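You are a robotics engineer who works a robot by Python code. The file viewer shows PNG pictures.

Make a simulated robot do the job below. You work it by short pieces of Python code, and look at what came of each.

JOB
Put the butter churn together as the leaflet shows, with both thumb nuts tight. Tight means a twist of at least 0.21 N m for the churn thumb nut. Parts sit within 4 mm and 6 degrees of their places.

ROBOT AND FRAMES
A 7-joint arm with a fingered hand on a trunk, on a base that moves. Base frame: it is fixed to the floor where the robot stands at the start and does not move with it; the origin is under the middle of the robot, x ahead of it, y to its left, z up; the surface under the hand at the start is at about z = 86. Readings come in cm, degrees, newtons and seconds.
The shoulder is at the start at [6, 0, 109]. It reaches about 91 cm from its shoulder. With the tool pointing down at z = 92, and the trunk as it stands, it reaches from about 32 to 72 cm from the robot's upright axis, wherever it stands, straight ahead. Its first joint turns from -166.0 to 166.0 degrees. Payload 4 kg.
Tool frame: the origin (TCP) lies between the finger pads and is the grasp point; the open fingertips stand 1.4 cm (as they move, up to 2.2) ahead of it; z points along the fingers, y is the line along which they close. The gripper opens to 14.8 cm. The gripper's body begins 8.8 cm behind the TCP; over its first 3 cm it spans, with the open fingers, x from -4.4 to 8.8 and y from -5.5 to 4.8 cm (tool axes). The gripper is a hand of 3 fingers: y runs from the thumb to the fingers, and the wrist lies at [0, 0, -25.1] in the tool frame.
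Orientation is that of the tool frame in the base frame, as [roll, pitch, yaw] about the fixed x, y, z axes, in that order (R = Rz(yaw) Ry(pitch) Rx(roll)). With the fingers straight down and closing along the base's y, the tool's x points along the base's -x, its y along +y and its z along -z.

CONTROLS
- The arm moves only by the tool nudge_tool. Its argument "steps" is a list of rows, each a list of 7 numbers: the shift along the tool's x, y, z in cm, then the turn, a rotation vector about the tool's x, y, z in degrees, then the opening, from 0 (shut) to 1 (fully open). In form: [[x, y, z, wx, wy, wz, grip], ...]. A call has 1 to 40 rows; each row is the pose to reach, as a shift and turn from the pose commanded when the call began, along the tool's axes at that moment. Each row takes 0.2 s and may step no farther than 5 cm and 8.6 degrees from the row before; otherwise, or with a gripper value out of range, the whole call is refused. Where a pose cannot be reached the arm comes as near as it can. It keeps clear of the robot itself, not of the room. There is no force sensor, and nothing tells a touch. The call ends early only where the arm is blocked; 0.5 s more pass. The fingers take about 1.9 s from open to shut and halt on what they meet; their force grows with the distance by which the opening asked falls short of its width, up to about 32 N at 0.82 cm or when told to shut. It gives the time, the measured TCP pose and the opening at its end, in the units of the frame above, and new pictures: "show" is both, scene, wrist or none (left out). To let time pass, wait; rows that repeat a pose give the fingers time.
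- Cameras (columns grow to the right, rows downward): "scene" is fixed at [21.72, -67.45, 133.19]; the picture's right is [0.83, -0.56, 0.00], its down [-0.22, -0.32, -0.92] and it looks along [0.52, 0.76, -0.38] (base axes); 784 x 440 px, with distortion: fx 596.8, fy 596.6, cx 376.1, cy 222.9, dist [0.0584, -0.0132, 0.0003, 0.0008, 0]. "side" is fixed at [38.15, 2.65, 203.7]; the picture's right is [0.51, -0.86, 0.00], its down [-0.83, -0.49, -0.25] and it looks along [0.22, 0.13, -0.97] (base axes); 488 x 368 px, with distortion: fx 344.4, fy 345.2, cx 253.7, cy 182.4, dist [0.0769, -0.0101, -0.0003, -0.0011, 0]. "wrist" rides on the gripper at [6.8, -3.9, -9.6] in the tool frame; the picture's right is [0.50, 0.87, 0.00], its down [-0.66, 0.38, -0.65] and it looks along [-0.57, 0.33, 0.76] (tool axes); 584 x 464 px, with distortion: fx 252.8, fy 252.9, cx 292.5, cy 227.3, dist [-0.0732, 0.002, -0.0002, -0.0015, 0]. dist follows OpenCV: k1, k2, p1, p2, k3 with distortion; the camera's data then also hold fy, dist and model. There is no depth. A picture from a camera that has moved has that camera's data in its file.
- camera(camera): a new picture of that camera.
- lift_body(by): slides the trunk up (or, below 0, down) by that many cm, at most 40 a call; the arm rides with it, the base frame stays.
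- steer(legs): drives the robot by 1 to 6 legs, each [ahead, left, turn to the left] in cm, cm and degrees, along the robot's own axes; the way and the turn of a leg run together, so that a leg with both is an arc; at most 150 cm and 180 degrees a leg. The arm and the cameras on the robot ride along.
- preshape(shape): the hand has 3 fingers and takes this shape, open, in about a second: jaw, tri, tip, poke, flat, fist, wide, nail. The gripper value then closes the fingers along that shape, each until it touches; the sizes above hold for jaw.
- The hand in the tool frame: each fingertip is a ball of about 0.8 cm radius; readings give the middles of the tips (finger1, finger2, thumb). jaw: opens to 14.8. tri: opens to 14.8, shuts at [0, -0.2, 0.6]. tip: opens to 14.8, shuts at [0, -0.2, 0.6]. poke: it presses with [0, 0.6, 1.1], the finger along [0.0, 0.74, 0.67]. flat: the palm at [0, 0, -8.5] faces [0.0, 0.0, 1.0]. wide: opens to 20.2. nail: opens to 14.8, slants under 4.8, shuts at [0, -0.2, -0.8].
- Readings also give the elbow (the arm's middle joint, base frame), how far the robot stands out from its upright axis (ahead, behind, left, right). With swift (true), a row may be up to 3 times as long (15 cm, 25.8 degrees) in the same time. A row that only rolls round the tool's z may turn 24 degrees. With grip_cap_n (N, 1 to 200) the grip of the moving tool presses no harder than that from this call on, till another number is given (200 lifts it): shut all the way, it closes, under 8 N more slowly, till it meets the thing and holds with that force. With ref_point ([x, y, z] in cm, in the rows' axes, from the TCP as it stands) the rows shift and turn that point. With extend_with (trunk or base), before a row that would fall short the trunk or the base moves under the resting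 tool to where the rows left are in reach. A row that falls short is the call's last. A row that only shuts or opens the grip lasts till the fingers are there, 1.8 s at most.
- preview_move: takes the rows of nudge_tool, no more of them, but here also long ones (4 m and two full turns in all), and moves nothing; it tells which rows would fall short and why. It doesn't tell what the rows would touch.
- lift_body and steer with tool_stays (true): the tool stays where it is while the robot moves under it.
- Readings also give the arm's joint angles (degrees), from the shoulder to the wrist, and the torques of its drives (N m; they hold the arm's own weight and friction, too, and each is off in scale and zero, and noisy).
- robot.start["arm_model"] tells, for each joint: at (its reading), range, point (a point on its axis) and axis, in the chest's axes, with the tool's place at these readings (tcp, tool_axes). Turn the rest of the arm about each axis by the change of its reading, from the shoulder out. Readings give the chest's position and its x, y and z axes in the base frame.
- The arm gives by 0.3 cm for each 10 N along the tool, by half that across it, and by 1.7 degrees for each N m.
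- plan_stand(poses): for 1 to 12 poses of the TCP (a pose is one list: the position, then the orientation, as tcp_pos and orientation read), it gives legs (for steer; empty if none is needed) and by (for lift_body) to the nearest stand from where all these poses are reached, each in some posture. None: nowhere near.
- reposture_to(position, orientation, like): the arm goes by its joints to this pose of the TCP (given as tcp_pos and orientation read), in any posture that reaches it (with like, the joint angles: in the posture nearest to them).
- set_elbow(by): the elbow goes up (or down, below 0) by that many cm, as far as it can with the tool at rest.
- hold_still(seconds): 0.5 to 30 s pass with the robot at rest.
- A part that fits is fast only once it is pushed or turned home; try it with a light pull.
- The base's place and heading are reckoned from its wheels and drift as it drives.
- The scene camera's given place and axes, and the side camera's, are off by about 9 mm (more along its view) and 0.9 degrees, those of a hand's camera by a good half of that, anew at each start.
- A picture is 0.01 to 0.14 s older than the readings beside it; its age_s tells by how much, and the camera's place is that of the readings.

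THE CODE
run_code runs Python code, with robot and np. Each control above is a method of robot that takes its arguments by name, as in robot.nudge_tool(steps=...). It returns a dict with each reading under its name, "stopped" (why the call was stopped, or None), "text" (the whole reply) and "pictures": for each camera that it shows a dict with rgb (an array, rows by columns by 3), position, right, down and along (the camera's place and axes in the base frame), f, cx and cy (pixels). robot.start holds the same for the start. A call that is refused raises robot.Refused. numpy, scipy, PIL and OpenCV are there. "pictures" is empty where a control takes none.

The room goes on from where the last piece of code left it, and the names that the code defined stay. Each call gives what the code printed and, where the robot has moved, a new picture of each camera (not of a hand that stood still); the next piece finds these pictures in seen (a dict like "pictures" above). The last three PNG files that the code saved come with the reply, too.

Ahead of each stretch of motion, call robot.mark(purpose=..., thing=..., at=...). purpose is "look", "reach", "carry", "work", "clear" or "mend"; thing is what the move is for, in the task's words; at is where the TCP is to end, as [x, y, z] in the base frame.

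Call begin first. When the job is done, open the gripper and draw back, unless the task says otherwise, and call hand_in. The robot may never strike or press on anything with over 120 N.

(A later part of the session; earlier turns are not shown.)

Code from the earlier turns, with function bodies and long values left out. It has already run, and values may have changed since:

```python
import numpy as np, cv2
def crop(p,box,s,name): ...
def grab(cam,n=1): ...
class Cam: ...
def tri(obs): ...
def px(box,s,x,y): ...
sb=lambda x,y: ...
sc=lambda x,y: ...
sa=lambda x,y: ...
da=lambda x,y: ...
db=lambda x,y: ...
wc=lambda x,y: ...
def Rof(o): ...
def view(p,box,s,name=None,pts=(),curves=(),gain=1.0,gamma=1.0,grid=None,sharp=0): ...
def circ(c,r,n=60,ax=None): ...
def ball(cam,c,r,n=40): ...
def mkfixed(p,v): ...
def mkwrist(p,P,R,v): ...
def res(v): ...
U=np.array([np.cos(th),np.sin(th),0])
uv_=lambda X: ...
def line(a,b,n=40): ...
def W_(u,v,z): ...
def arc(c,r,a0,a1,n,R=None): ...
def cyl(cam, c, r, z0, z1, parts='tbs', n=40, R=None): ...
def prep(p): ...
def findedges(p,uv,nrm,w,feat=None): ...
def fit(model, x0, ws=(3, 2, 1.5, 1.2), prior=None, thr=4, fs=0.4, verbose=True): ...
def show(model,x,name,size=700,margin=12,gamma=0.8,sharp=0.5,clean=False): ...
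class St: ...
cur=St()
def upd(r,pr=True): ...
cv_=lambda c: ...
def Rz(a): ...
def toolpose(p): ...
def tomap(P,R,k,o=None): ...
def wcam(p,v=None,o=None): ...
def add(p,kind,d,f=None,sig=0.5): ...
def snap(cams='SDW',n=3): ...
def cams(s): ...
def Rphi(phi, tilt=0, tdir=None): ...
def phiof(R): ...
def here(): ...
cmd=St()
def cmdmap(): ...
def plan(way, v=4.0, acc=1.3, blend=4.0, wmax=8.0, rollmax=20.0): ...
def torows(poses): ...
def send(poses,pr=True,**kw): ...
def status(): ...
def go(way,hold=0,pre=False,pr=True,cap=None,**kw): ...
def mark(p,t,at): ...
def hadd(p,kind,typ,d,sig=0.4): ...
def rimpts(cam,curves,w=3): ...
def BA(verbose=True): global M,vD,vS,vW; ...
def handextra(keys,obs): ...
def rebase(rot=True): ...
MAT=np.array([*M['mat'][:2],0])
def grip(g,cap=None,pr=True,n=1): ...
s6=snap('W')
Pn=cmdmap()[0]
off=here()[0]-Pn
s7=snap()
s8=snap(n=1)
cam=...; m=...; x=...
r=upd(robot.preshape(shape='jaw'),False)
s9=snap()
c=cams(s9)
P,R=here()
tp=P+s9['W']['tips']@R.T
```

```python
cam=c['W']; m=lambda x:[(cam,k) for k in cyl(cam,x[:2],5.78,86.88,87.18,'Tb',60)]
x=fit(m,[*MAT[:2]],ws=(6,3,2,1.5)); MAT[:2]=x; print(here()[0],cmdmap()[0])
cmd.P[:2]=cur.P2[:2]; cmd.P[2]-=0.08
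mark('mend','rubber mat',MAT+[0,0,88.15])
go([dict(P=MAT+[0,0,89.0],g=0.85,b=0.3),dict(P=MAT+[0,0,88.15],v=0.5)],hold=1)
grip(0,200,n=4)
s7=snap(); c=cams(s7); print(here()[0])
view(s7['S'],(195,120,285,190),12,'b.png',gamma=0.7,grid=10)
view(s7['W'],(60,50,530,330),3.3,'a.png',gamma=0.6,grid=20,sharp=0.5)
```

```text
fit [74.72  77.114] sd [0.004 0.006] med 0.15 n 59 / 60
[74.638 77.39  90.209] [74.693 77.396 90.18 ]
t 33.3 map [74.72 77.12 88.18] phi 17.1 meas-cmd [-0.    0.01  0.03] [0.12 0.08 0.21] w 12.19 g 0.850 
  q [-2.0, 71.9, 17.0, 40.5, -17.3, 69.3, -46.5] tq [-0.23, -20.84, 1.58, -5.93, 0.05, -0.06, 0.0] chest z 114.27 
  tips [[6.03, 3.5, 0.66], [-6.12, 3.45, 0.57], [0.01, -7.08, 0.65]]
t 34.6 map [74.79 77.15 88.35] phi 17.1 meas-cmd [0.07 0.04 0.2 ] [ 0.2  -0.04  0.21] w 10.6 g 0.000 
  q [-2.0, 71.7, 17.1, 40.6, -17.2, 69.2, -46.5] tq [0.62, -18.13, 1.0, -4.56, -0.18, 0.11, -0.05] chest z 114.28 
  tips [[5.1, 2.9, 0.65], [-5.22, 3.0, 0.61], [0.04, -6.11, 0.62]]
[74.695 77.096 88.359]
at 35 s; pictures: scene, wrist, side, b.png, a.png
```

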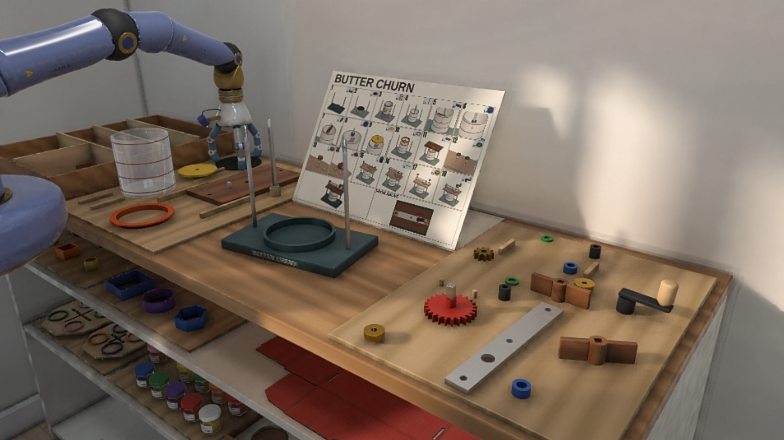

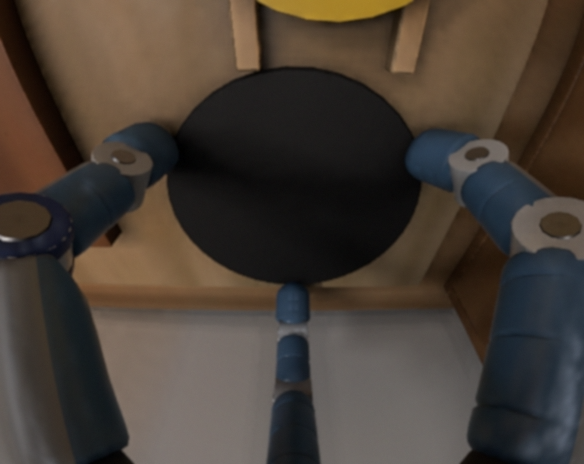

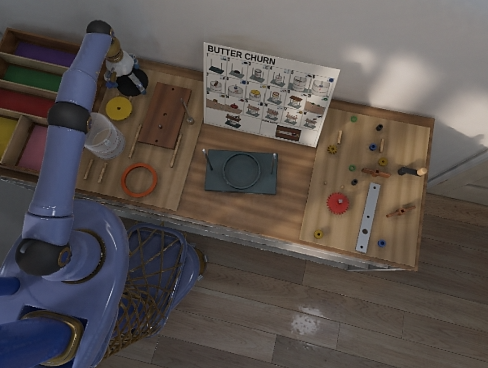

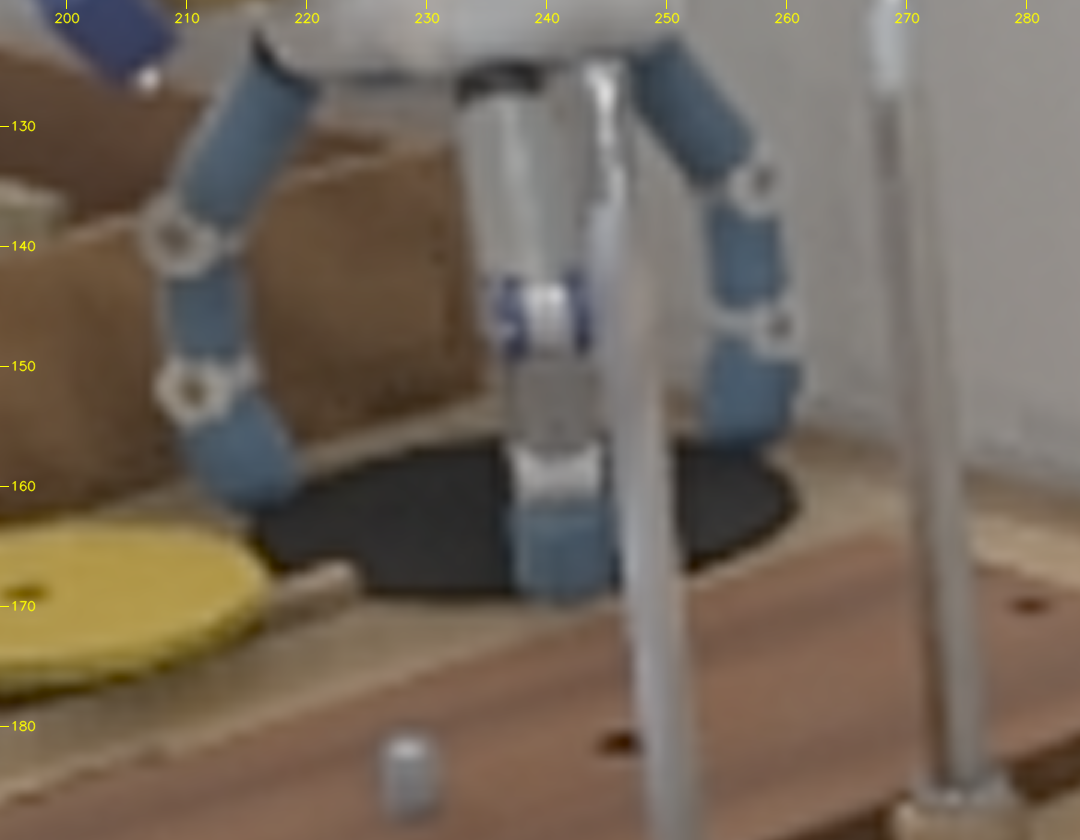

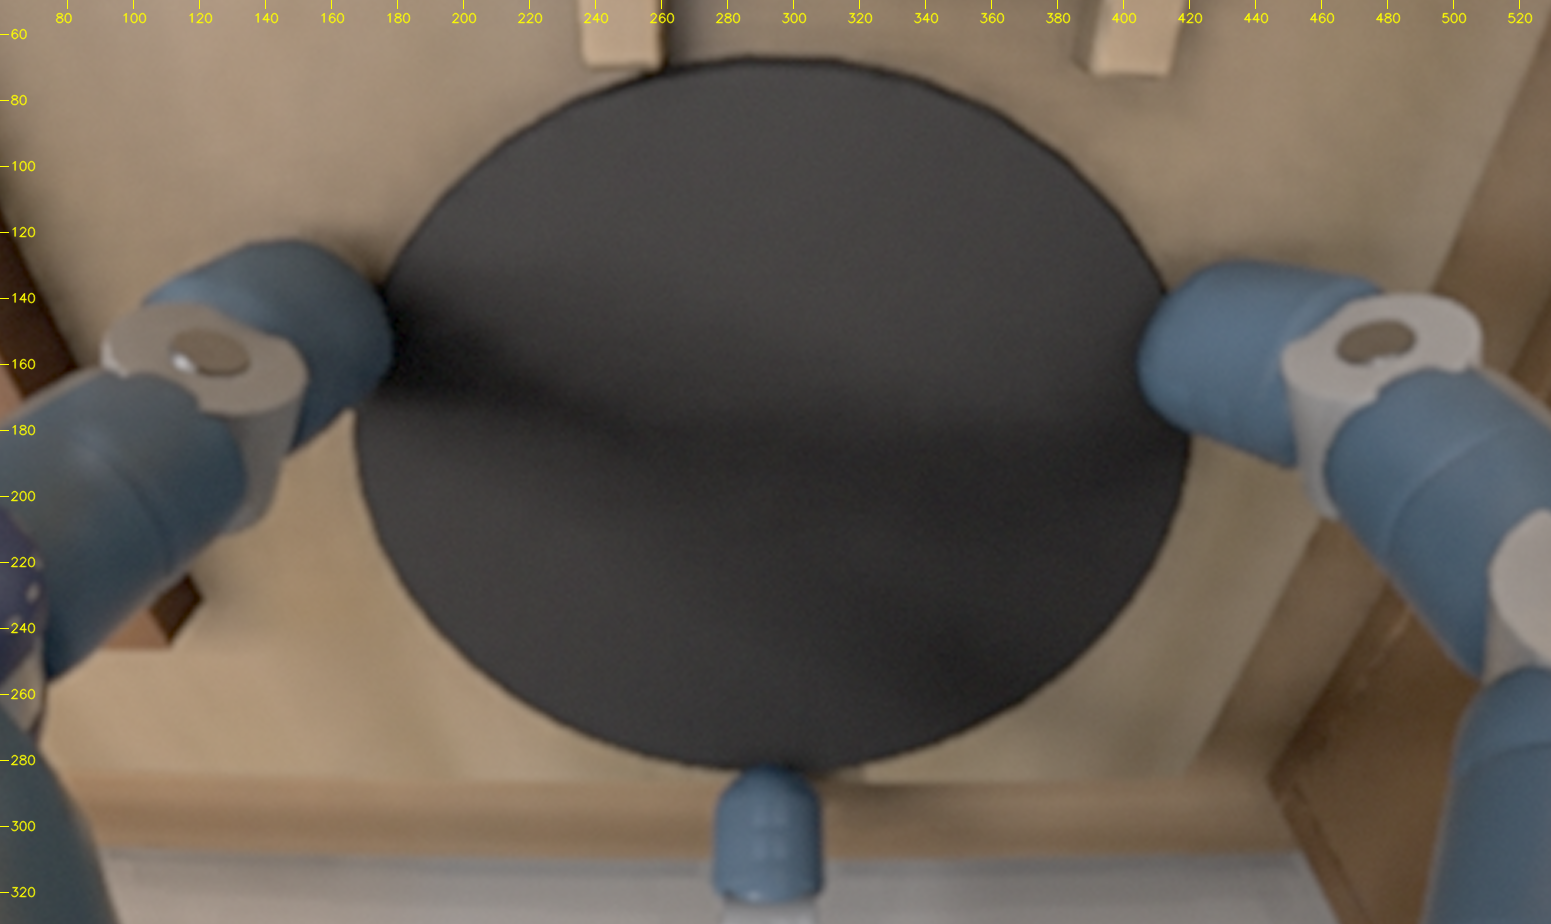

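```python
def gof(r): return 2*(r-0.8)/14.8
cam=c['W']; m=lambda x:[(cam,k) for k in cyl(cam,x[:2],5.78,86.88,87.18,'Tb',60)]
x=fit(m,[*MAT[:2]],ws=(6,3,2,1.5)); MAT[:2]=x
mark('mend','rubber mat',MAT+[0,0,88.35])
go([dict(P=MAT+[0,0,88.9],g=gof(6.1))])
go([dict(P=MAT+[0,0,88.9],g=gof(5.8)),dict(P=MAT+[0,0,88.35],v=0.3)],hold=1)
s7=snap(); c=cams(s7); print(here()[0])
view(s7['S'],(195,120,285,190),12,'b.png',gamma=0.7,grid=10)
view(s7['W'],(60,50,530,330),3.3,'a.png',gamma=0.6,grid=20,sharp=0.5)
```

```text
fit [74.698 77.069] sd [0.004 0.007] med 0.32 n 54 / 60
t 37.8 map [74.71 77.11 88.95] phi 17.1 meas-cmd [0.01 0.04 0.05] [ 0.1  -0.02  0.21] w 10.38 g 0.716 
  q [-1.9, 70.8, 17.0, 41.5, -17.2, 69.4, -46.4] tq [-0.3, -20.67, 1.5, -6.37, 0.0, 0.0, -0.02] chest z 114.27 
  tips [[5.16, 2.97, 0.6], [-5.22, 3.0, 0.61], [0.01, -6.08, 0.64]]
t 39.4 map [74.76 77.22 88.44] phi 17.1 meas-cmd [0.06 0.15 0.09] [ 0.08 -0.12  0.21] w 9.94 g 0.676 
  q [-2.0, 71.2, 17.0, 41.4, -17.2, 68.9, -46.4] tq [-0.18, -19.38, 1.23, -5.62, -0.01, -0.04, -0.02] chest z 114.27 
  tips [[5.02, 2.94, 0.6], [-5.08, 2.91, 0.58], [0.01, -5.75, 0.63]]
[74.64  77.044 88.448]
at 39 s; pictures: scene, wrist, side, b.png, a.png
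```

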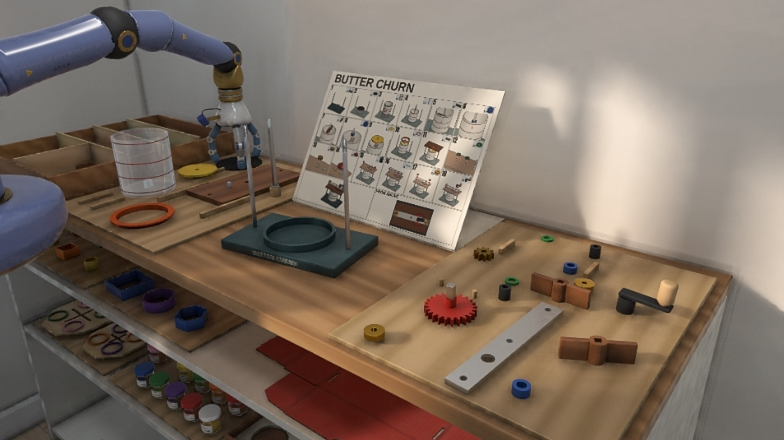

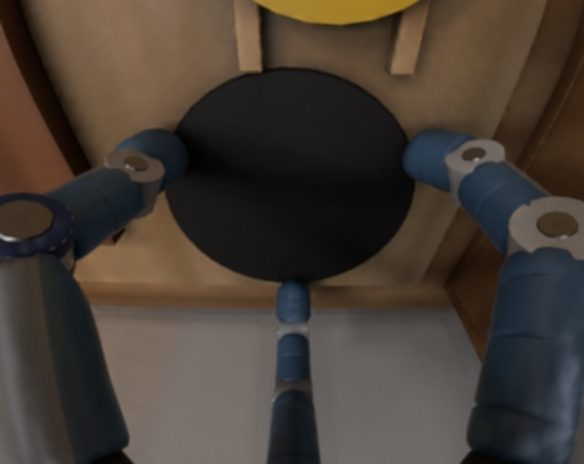

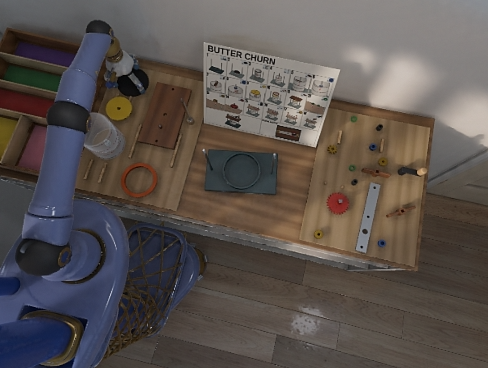

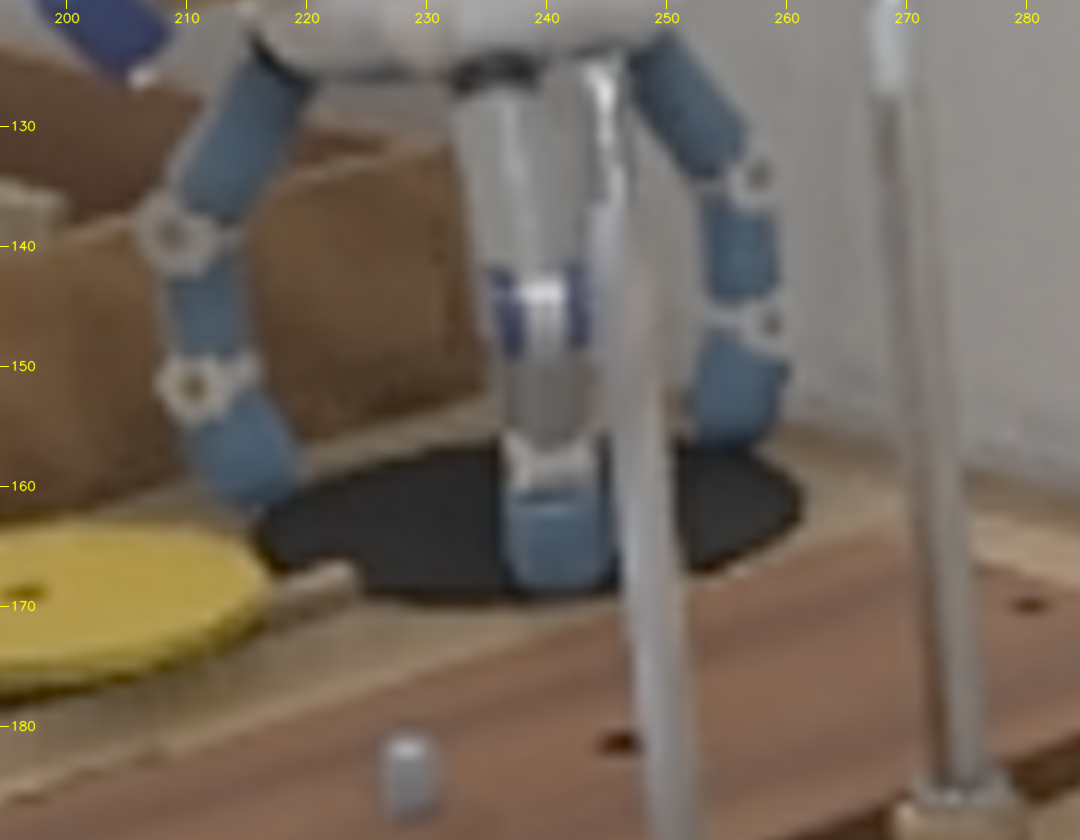

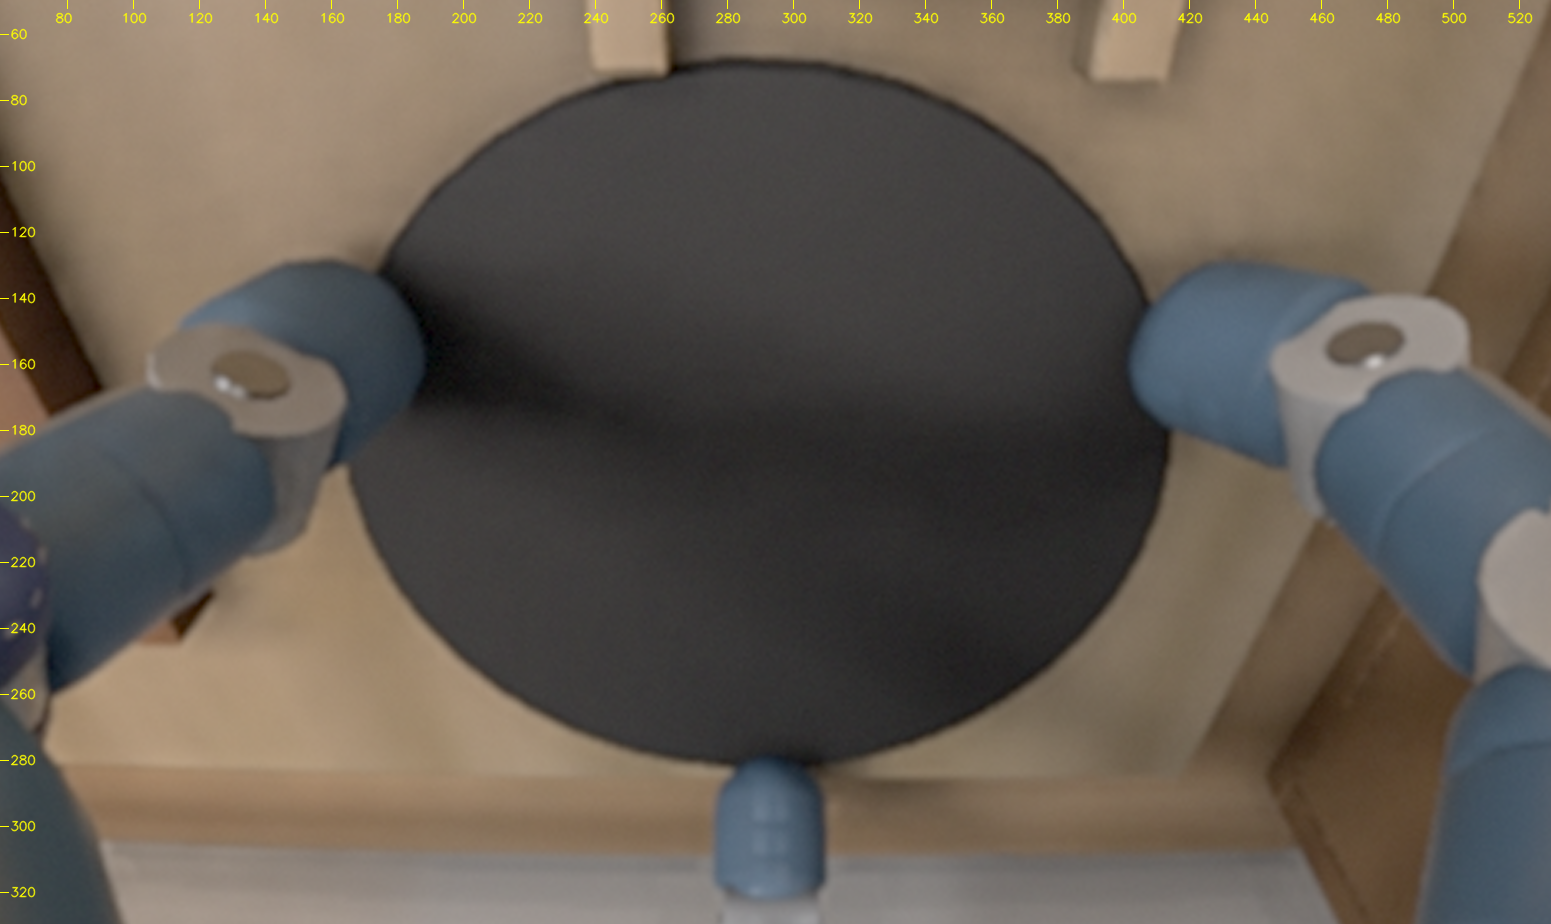

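```python
P,R=cmdmap()
send([(P+[0,0,0.08],R,cmd.g)]+[(P+[0,0,0.08],R,gof(4.8))]*4,grip_cap_n=6)
s7=snap(); c=cams(s7); print(here()[0])
cam=c['W']; x=fit(m,[*MAT[:2]],ws=(6,3,2,1.5)); MAT[:2]=x
view(s7['S'],(195,120,285,190),12,'b.png',gamma=0.7,grid=10)
view(s7['W'],(60,50,530,330),3.3,'a.png',gamma=0.6,grid=20,sharp=0.5)
```

```text
t 40.6 map [74.74 77.25 88.46] phi 17.1 meas-cmd [0.04 0.18 0.03] [ 0.2  -0.04  0.21] w 9.53 g 0.541 
  q [-2.0, 71.2, 17.0, 41.3, -17.2, 69.0, -46.4] tq [-0.23, -19.07, 0.7, -5.15, -0.21, -0.01, 0.01] chest z 114.27 
  tips [[4.71, 2.69, 0.59], [-5.0, 2.77, 0.59], [0.09, -5.59, 0.59]]
[74.62  77.07  88.472]
fit [74.739 76.811] sd [0.005 0.01 ] med 0.25 n 42 / 60
at 41 s; pictures: scene, wrist, side, b.png, a.png
```

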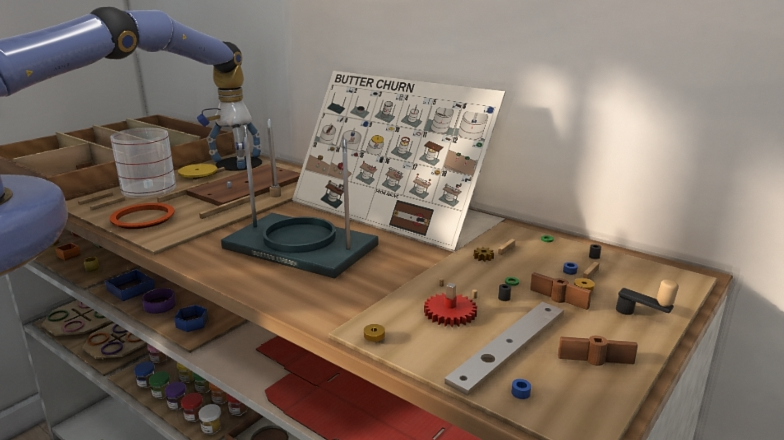

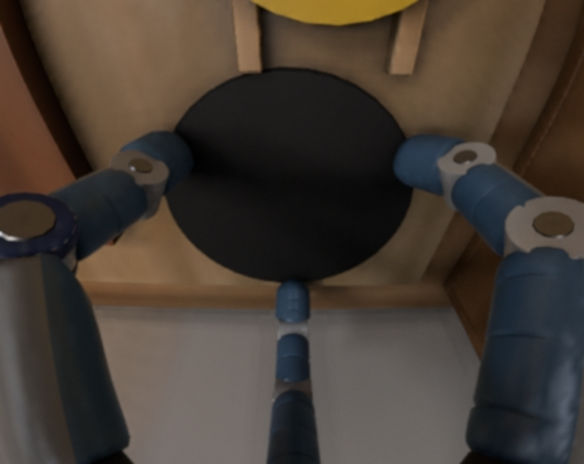

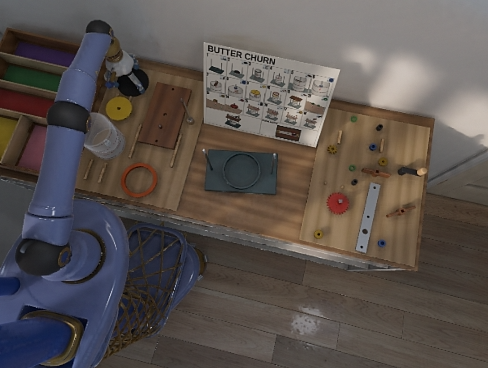

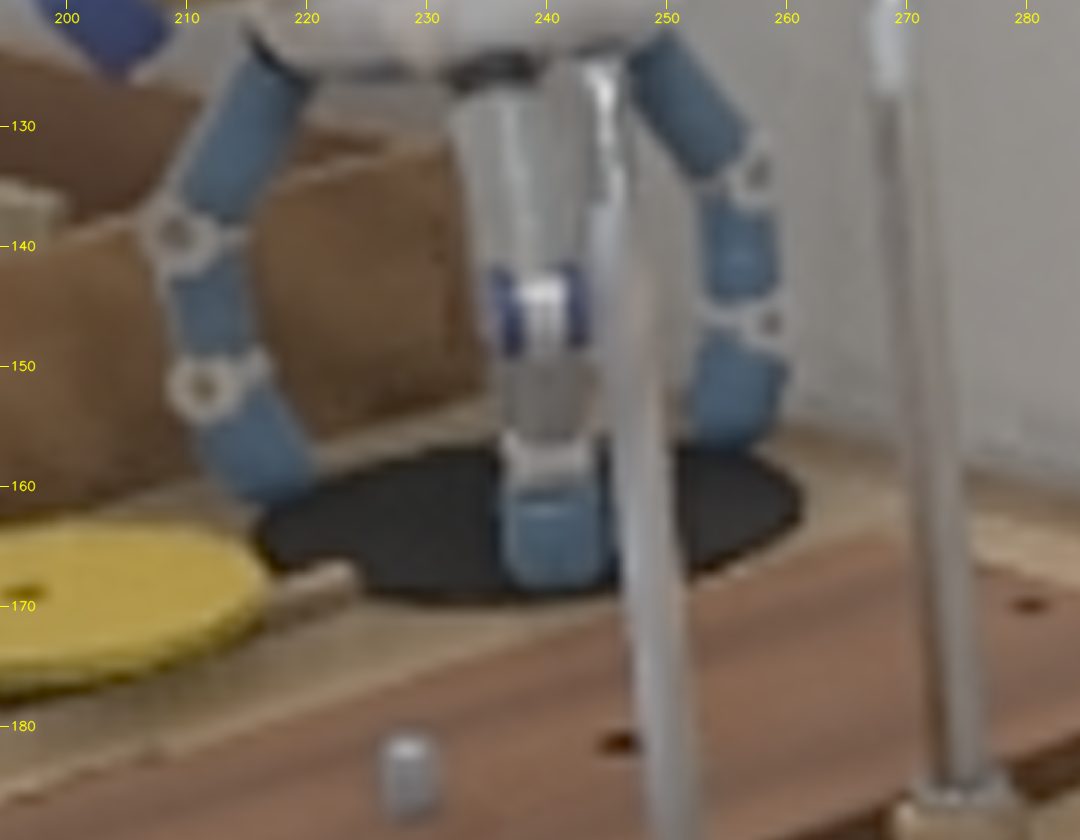

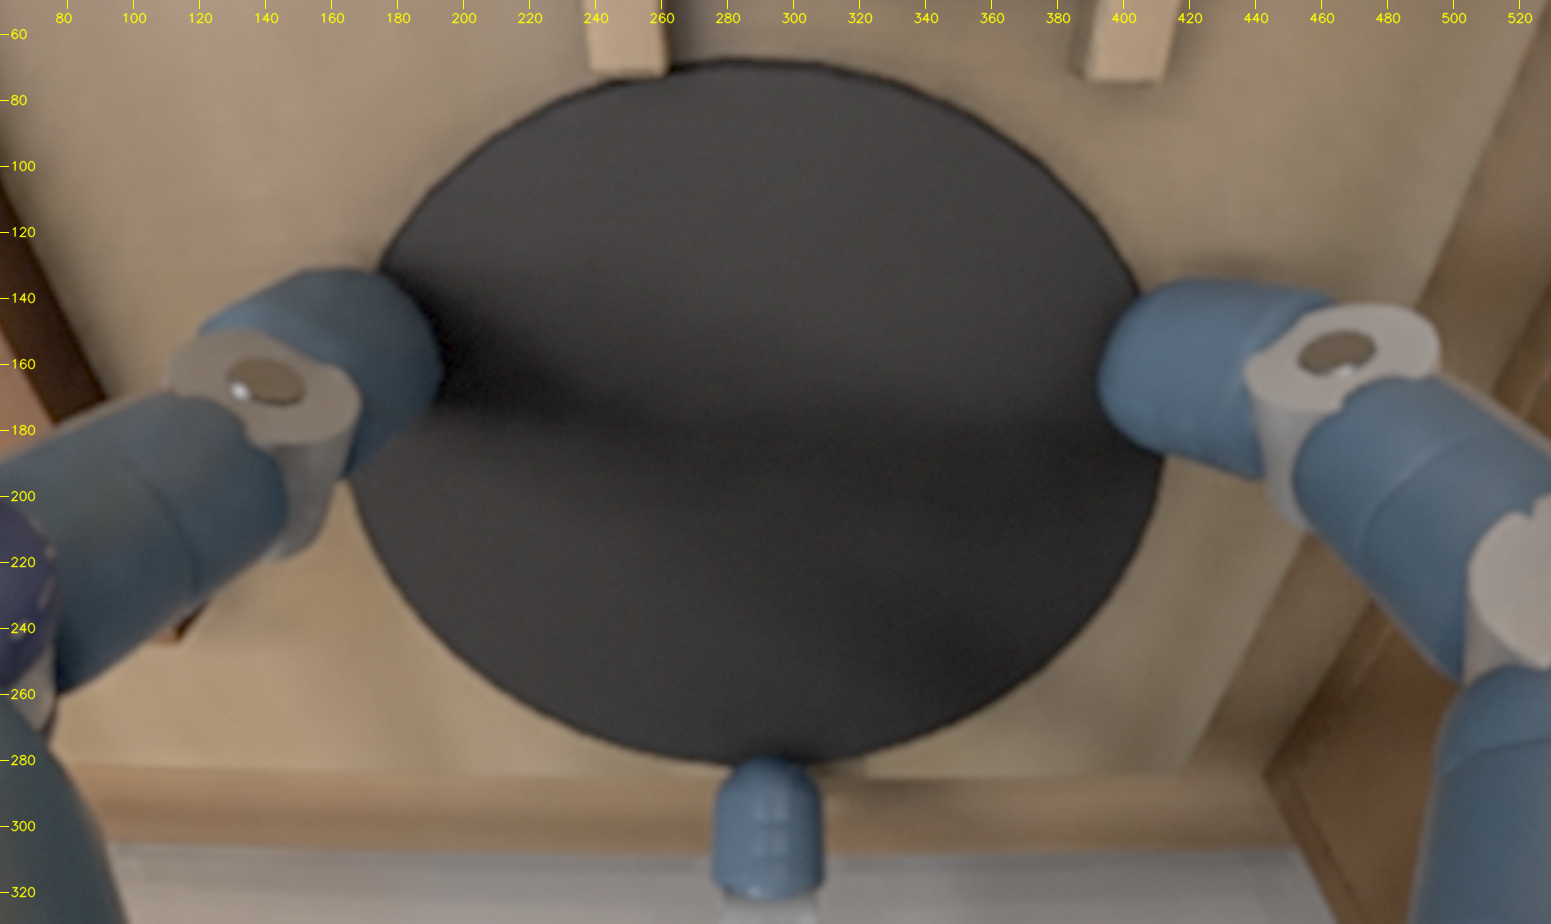

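```python
mark('mend','rubber mat',MAT+[0,0,88.7])
go([dict(P=cmdmap()[0]+[0,0,0.9],g=gof(5.9))],cap=200)
r=upd(robot.preshape(shape='nail'),False); cmd.g=1.0
s7=snap('W',2); cam=wcam(s7['W']); x=fit(m,[*MAT[:2]],ws=(6,3,2,1.5)); MAT[:2]=x; print(here()[0],cmdmap()[0])
go([dict(P=MAT+[0,0,89.3],g=gof(5.75))],hold=1,pr=False)
go([dict(P=MAT+[0,0,88.6],v=0.3)],hold=1)
s7=snap(); c=cams(s7); print(here()[0])
view(s7['S'],(195,120,285,190),12,'b.png',gamma=0.7,grid=10)
view(s7['W'],(60,50,530,330),3.3,'a.png',gamma=0.6,grid=20,sharp=0.5)
```

```text
t 41.9 map [74.67 77.15 89.35] phi 17.1 meas-cmd [-0.03  0.08  0.02] [ 0.1  -0.02  0.21] w 9.79 g 0.689 
  q [-2.0, 70.5, 17.0, 41.2, -17.1, 70.0, -46.4] tq [0.0, -20.45, 1.59, -6.64, -0.01, 0.06, -0.05] chest z 114.27 
  tips [[5.11, 2.94, 0.59], [-5.04, 2.95, 0.65], [-0.02, -5.85, 0.63]]
fit [75.042 76.56 ] sd [0.004 0.008] med 0.31 n 60 / 60
[74.606 77.222 89.353] [74.698 77.069 89.33 ]
t 46.7 map [75.1  76.54 88.59] phi 17.1 meas-cmd [ 0.06 -0.02 -0.01] [0.12 0.08 0.21] w 10.1 g 0.669 
  q [-1.5, 71.6, 16.9, 40.3, -17.1, 69.7, -47.2] tq [-0.26, -20.92, 1.42, -6.37, -0.01, -0.09, -0.02] chest z 114.27 
  tips [[5.12, 2.94, 0.61], [-5.06, 2.9, 0.5], [-0.02, -5.83, 0.57]]
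[75.145 76.666 88.505]
at 47 s; pictures: scene, wrist, side, b.png, a.png
```

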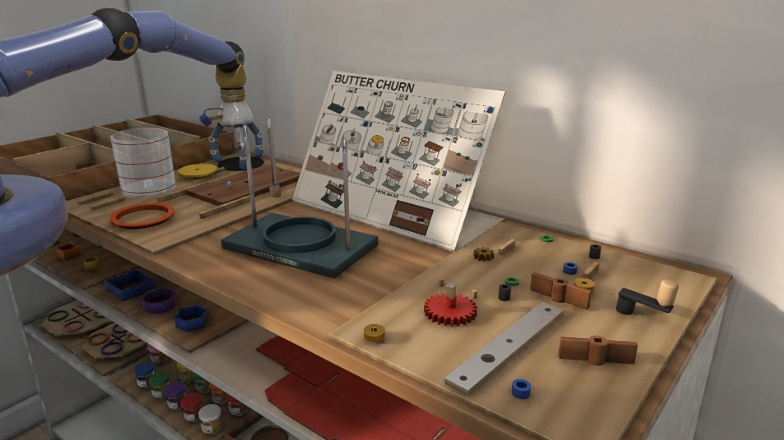

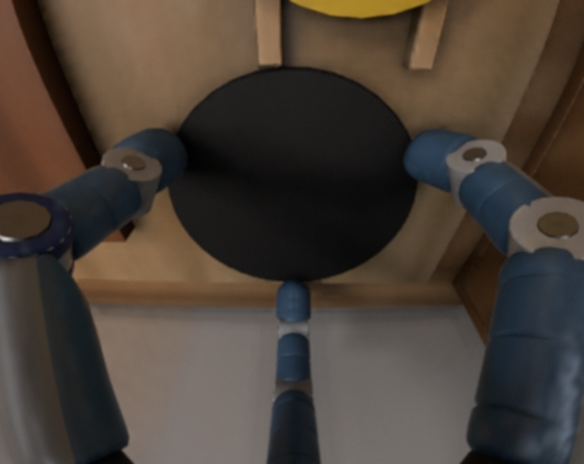

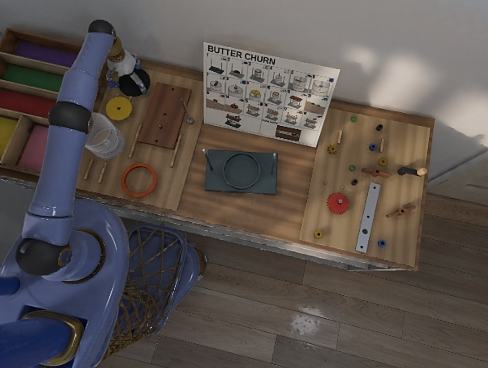

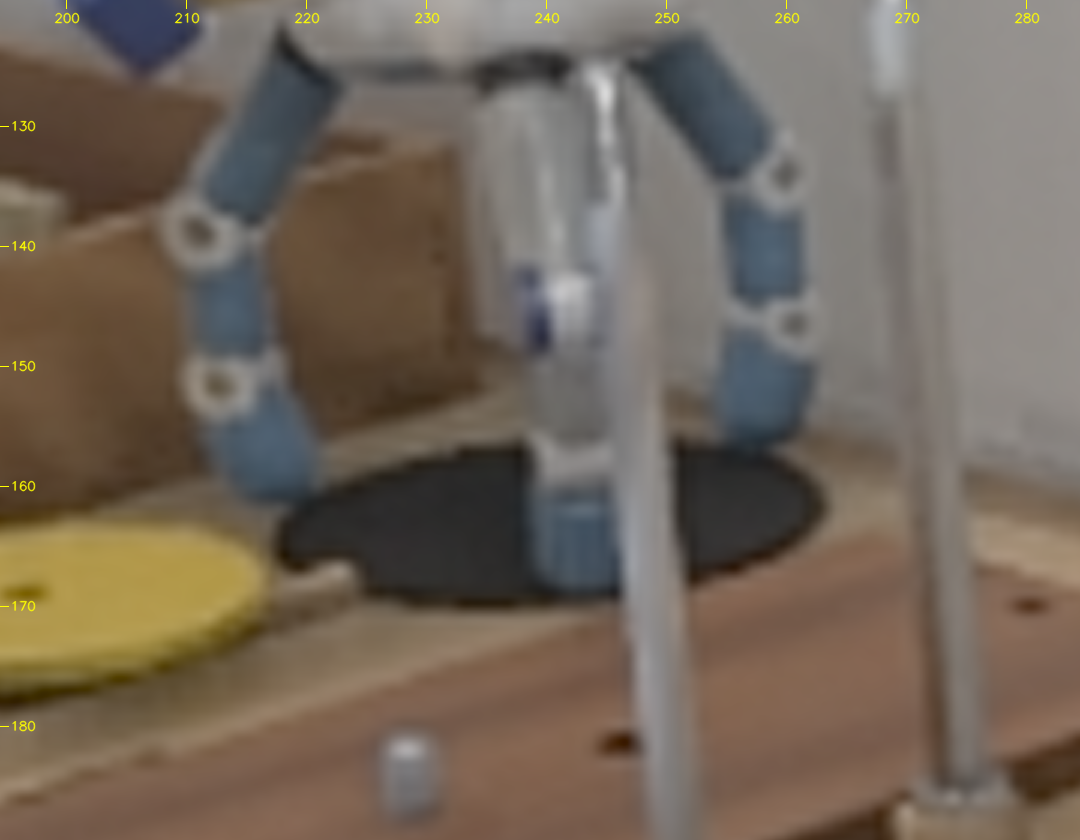

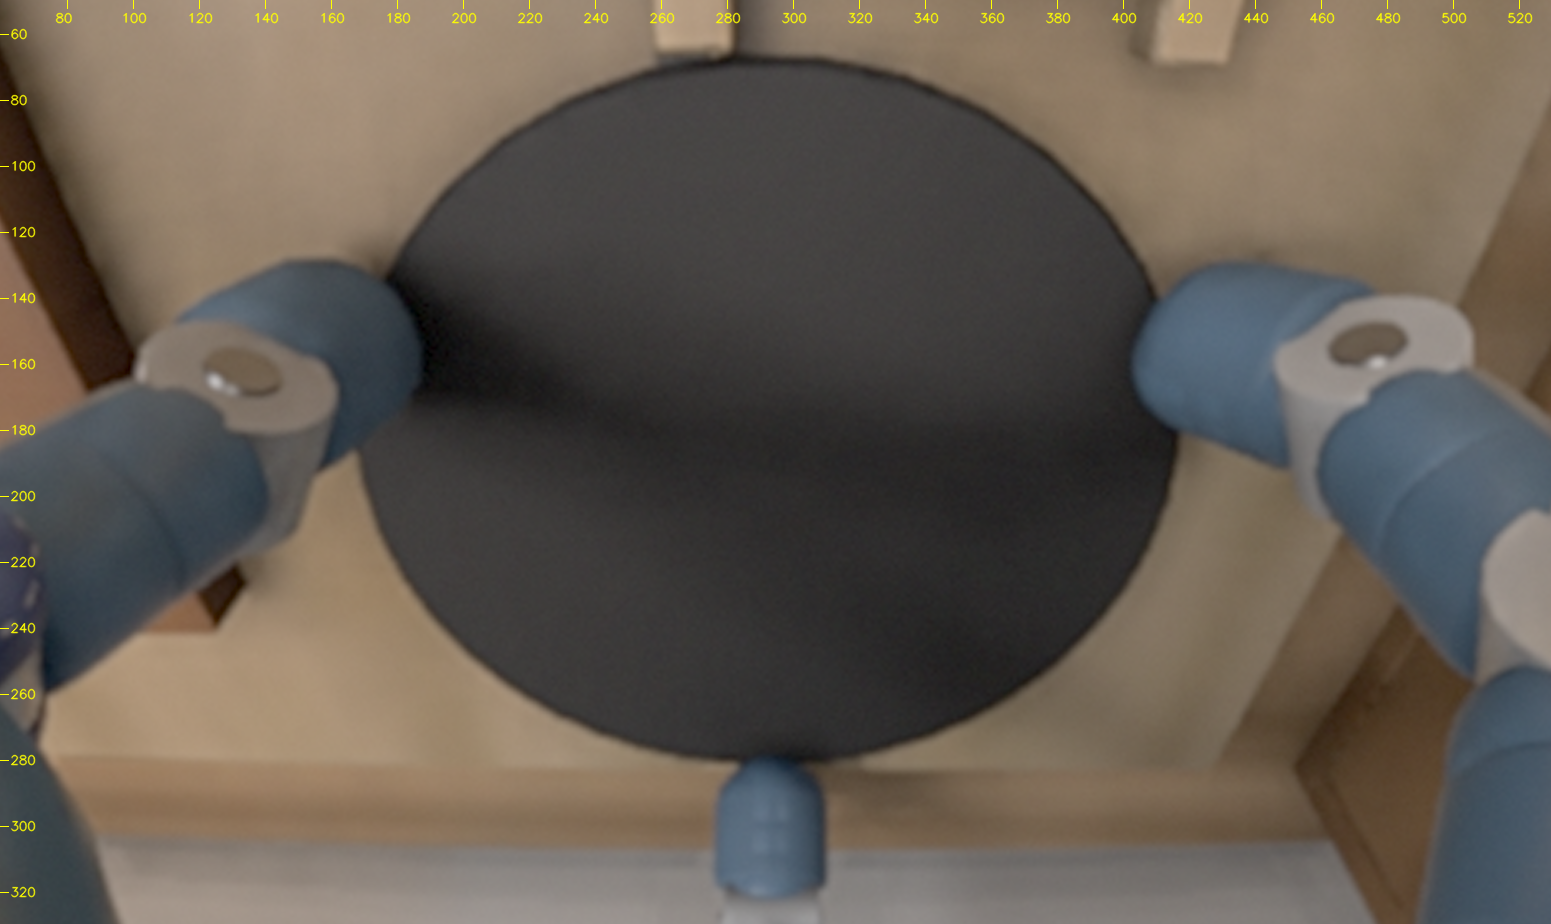

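```python
P,R=cmdmap()
send([(P-[0,0,0.06],R,gof(4.6))]+[(P-[0,0,0.06],R,gof(4.6))]*5,grip_cap_n=5)
s7=snap('SW',2); c=cams(s7); print(here()[0])
cam=c['W']; x=fit(m,[*MAT[:2]],ws=(6,3,2,1.5)); MAT[:2]=x
view(s7['S'],(195,120,285,190),12,'b.png',gamma=0.7,grid=10)
```

```text
t 49.1 map [74.97 76.55 88.68] phi 17.1 meas-cmd [-0.07 -0.01  0.14] [ 0.17 -0.14  0.21] w 7.62 g 0.514 
  q [-1.5, 71.4, 16.9, 40.8, -17.1, 69.4, -47.0] tq [-0.06, -19.44, 1.26, -5.56, -0.04, -0.31, -0.01] chest z 114.27 
  tips [[4.04, 2.29, 0.56], [-3.96, 2.26, 0.62], [-0.01, -4.64, 0.63]]
[74.97  76.537 88.651]
fit [74.973 76.584] sd [0.015 0.017] med 0.28 n 6 / 60
at 49 s; pictures: scene, wrist, side, b.png
```

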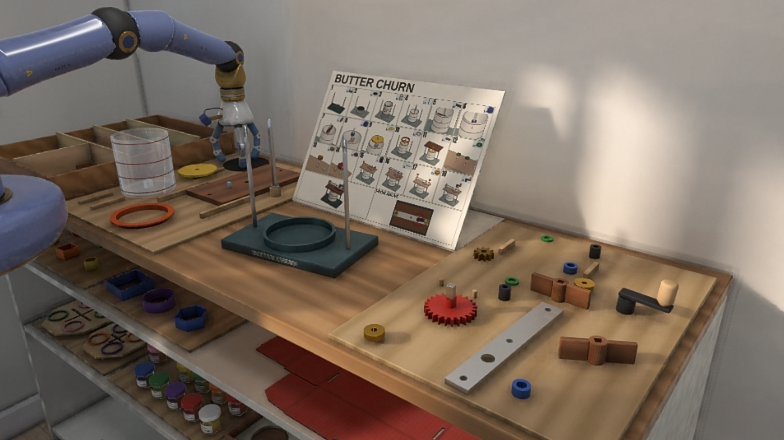

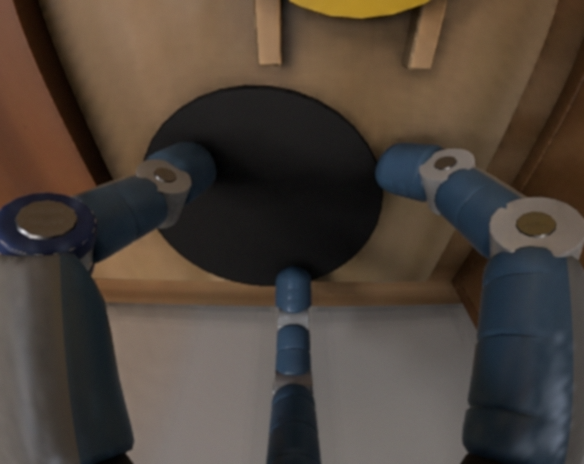

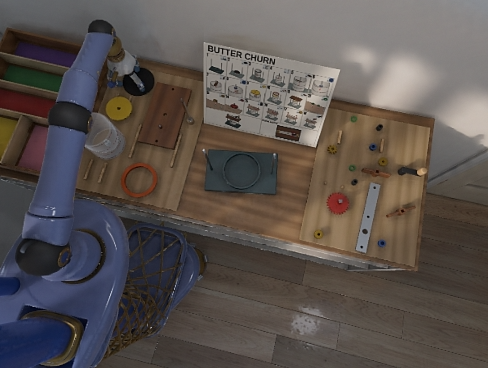

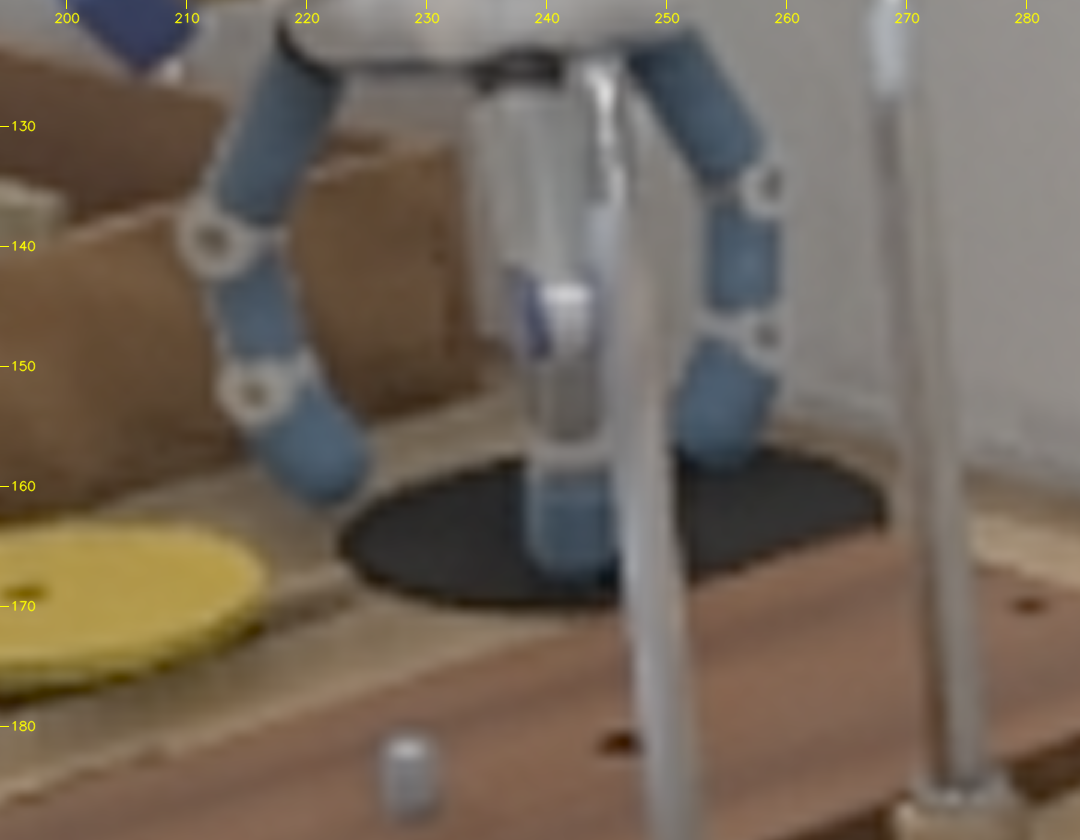

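```python
cam=c['W']; print(cam.onz(np.array([[265,86],[383,180],[280,285],[148,150.]]),87.15))
m=lambda x:[(cam,k) for k in cyl(cam,x[:2],5.78,86.88,87.16,'Tb',60)]
x=fit(m,[76.3,75.4],ws=(12,8,4,2,1.5)); MAT[:2]=x
P,R=here(); tp=P+s7['W']['tips']@R.T
print('rim minus tip radius',[round(np.linalg.norm(t[:2]-x)-5.78,2) for t in tp],uv_(x))
view(s7['W'],(100,60,500,330),3.8,'a.png',gamma=0.6,grid=20,sharp=0.5,curves=[cam.proj(k) for _,k in m(x)]+[(ball(cam,t,0.8),2) for t in tp])
view(s7['W'],(340,120,450,220),10,'b.png',gamma=0.55,grid=20,sharp=1)
```

```text
[[70.376 73.979 87.15 ]
 [72.456 79.855 87.15 ]
 [81.203 77.555 87.15 ]
 [74.092 69.88  87.15 ]]
fit [76.031 75.248] sd [0.004 0.009] med 0.32 n 52 / 60
rim minus tip radius [np.float64(0.52), np.float64(-1.57), np.float64(-1.93)] (94.6, 49.9)
at 49 s; pictures: a.png, b.png
```

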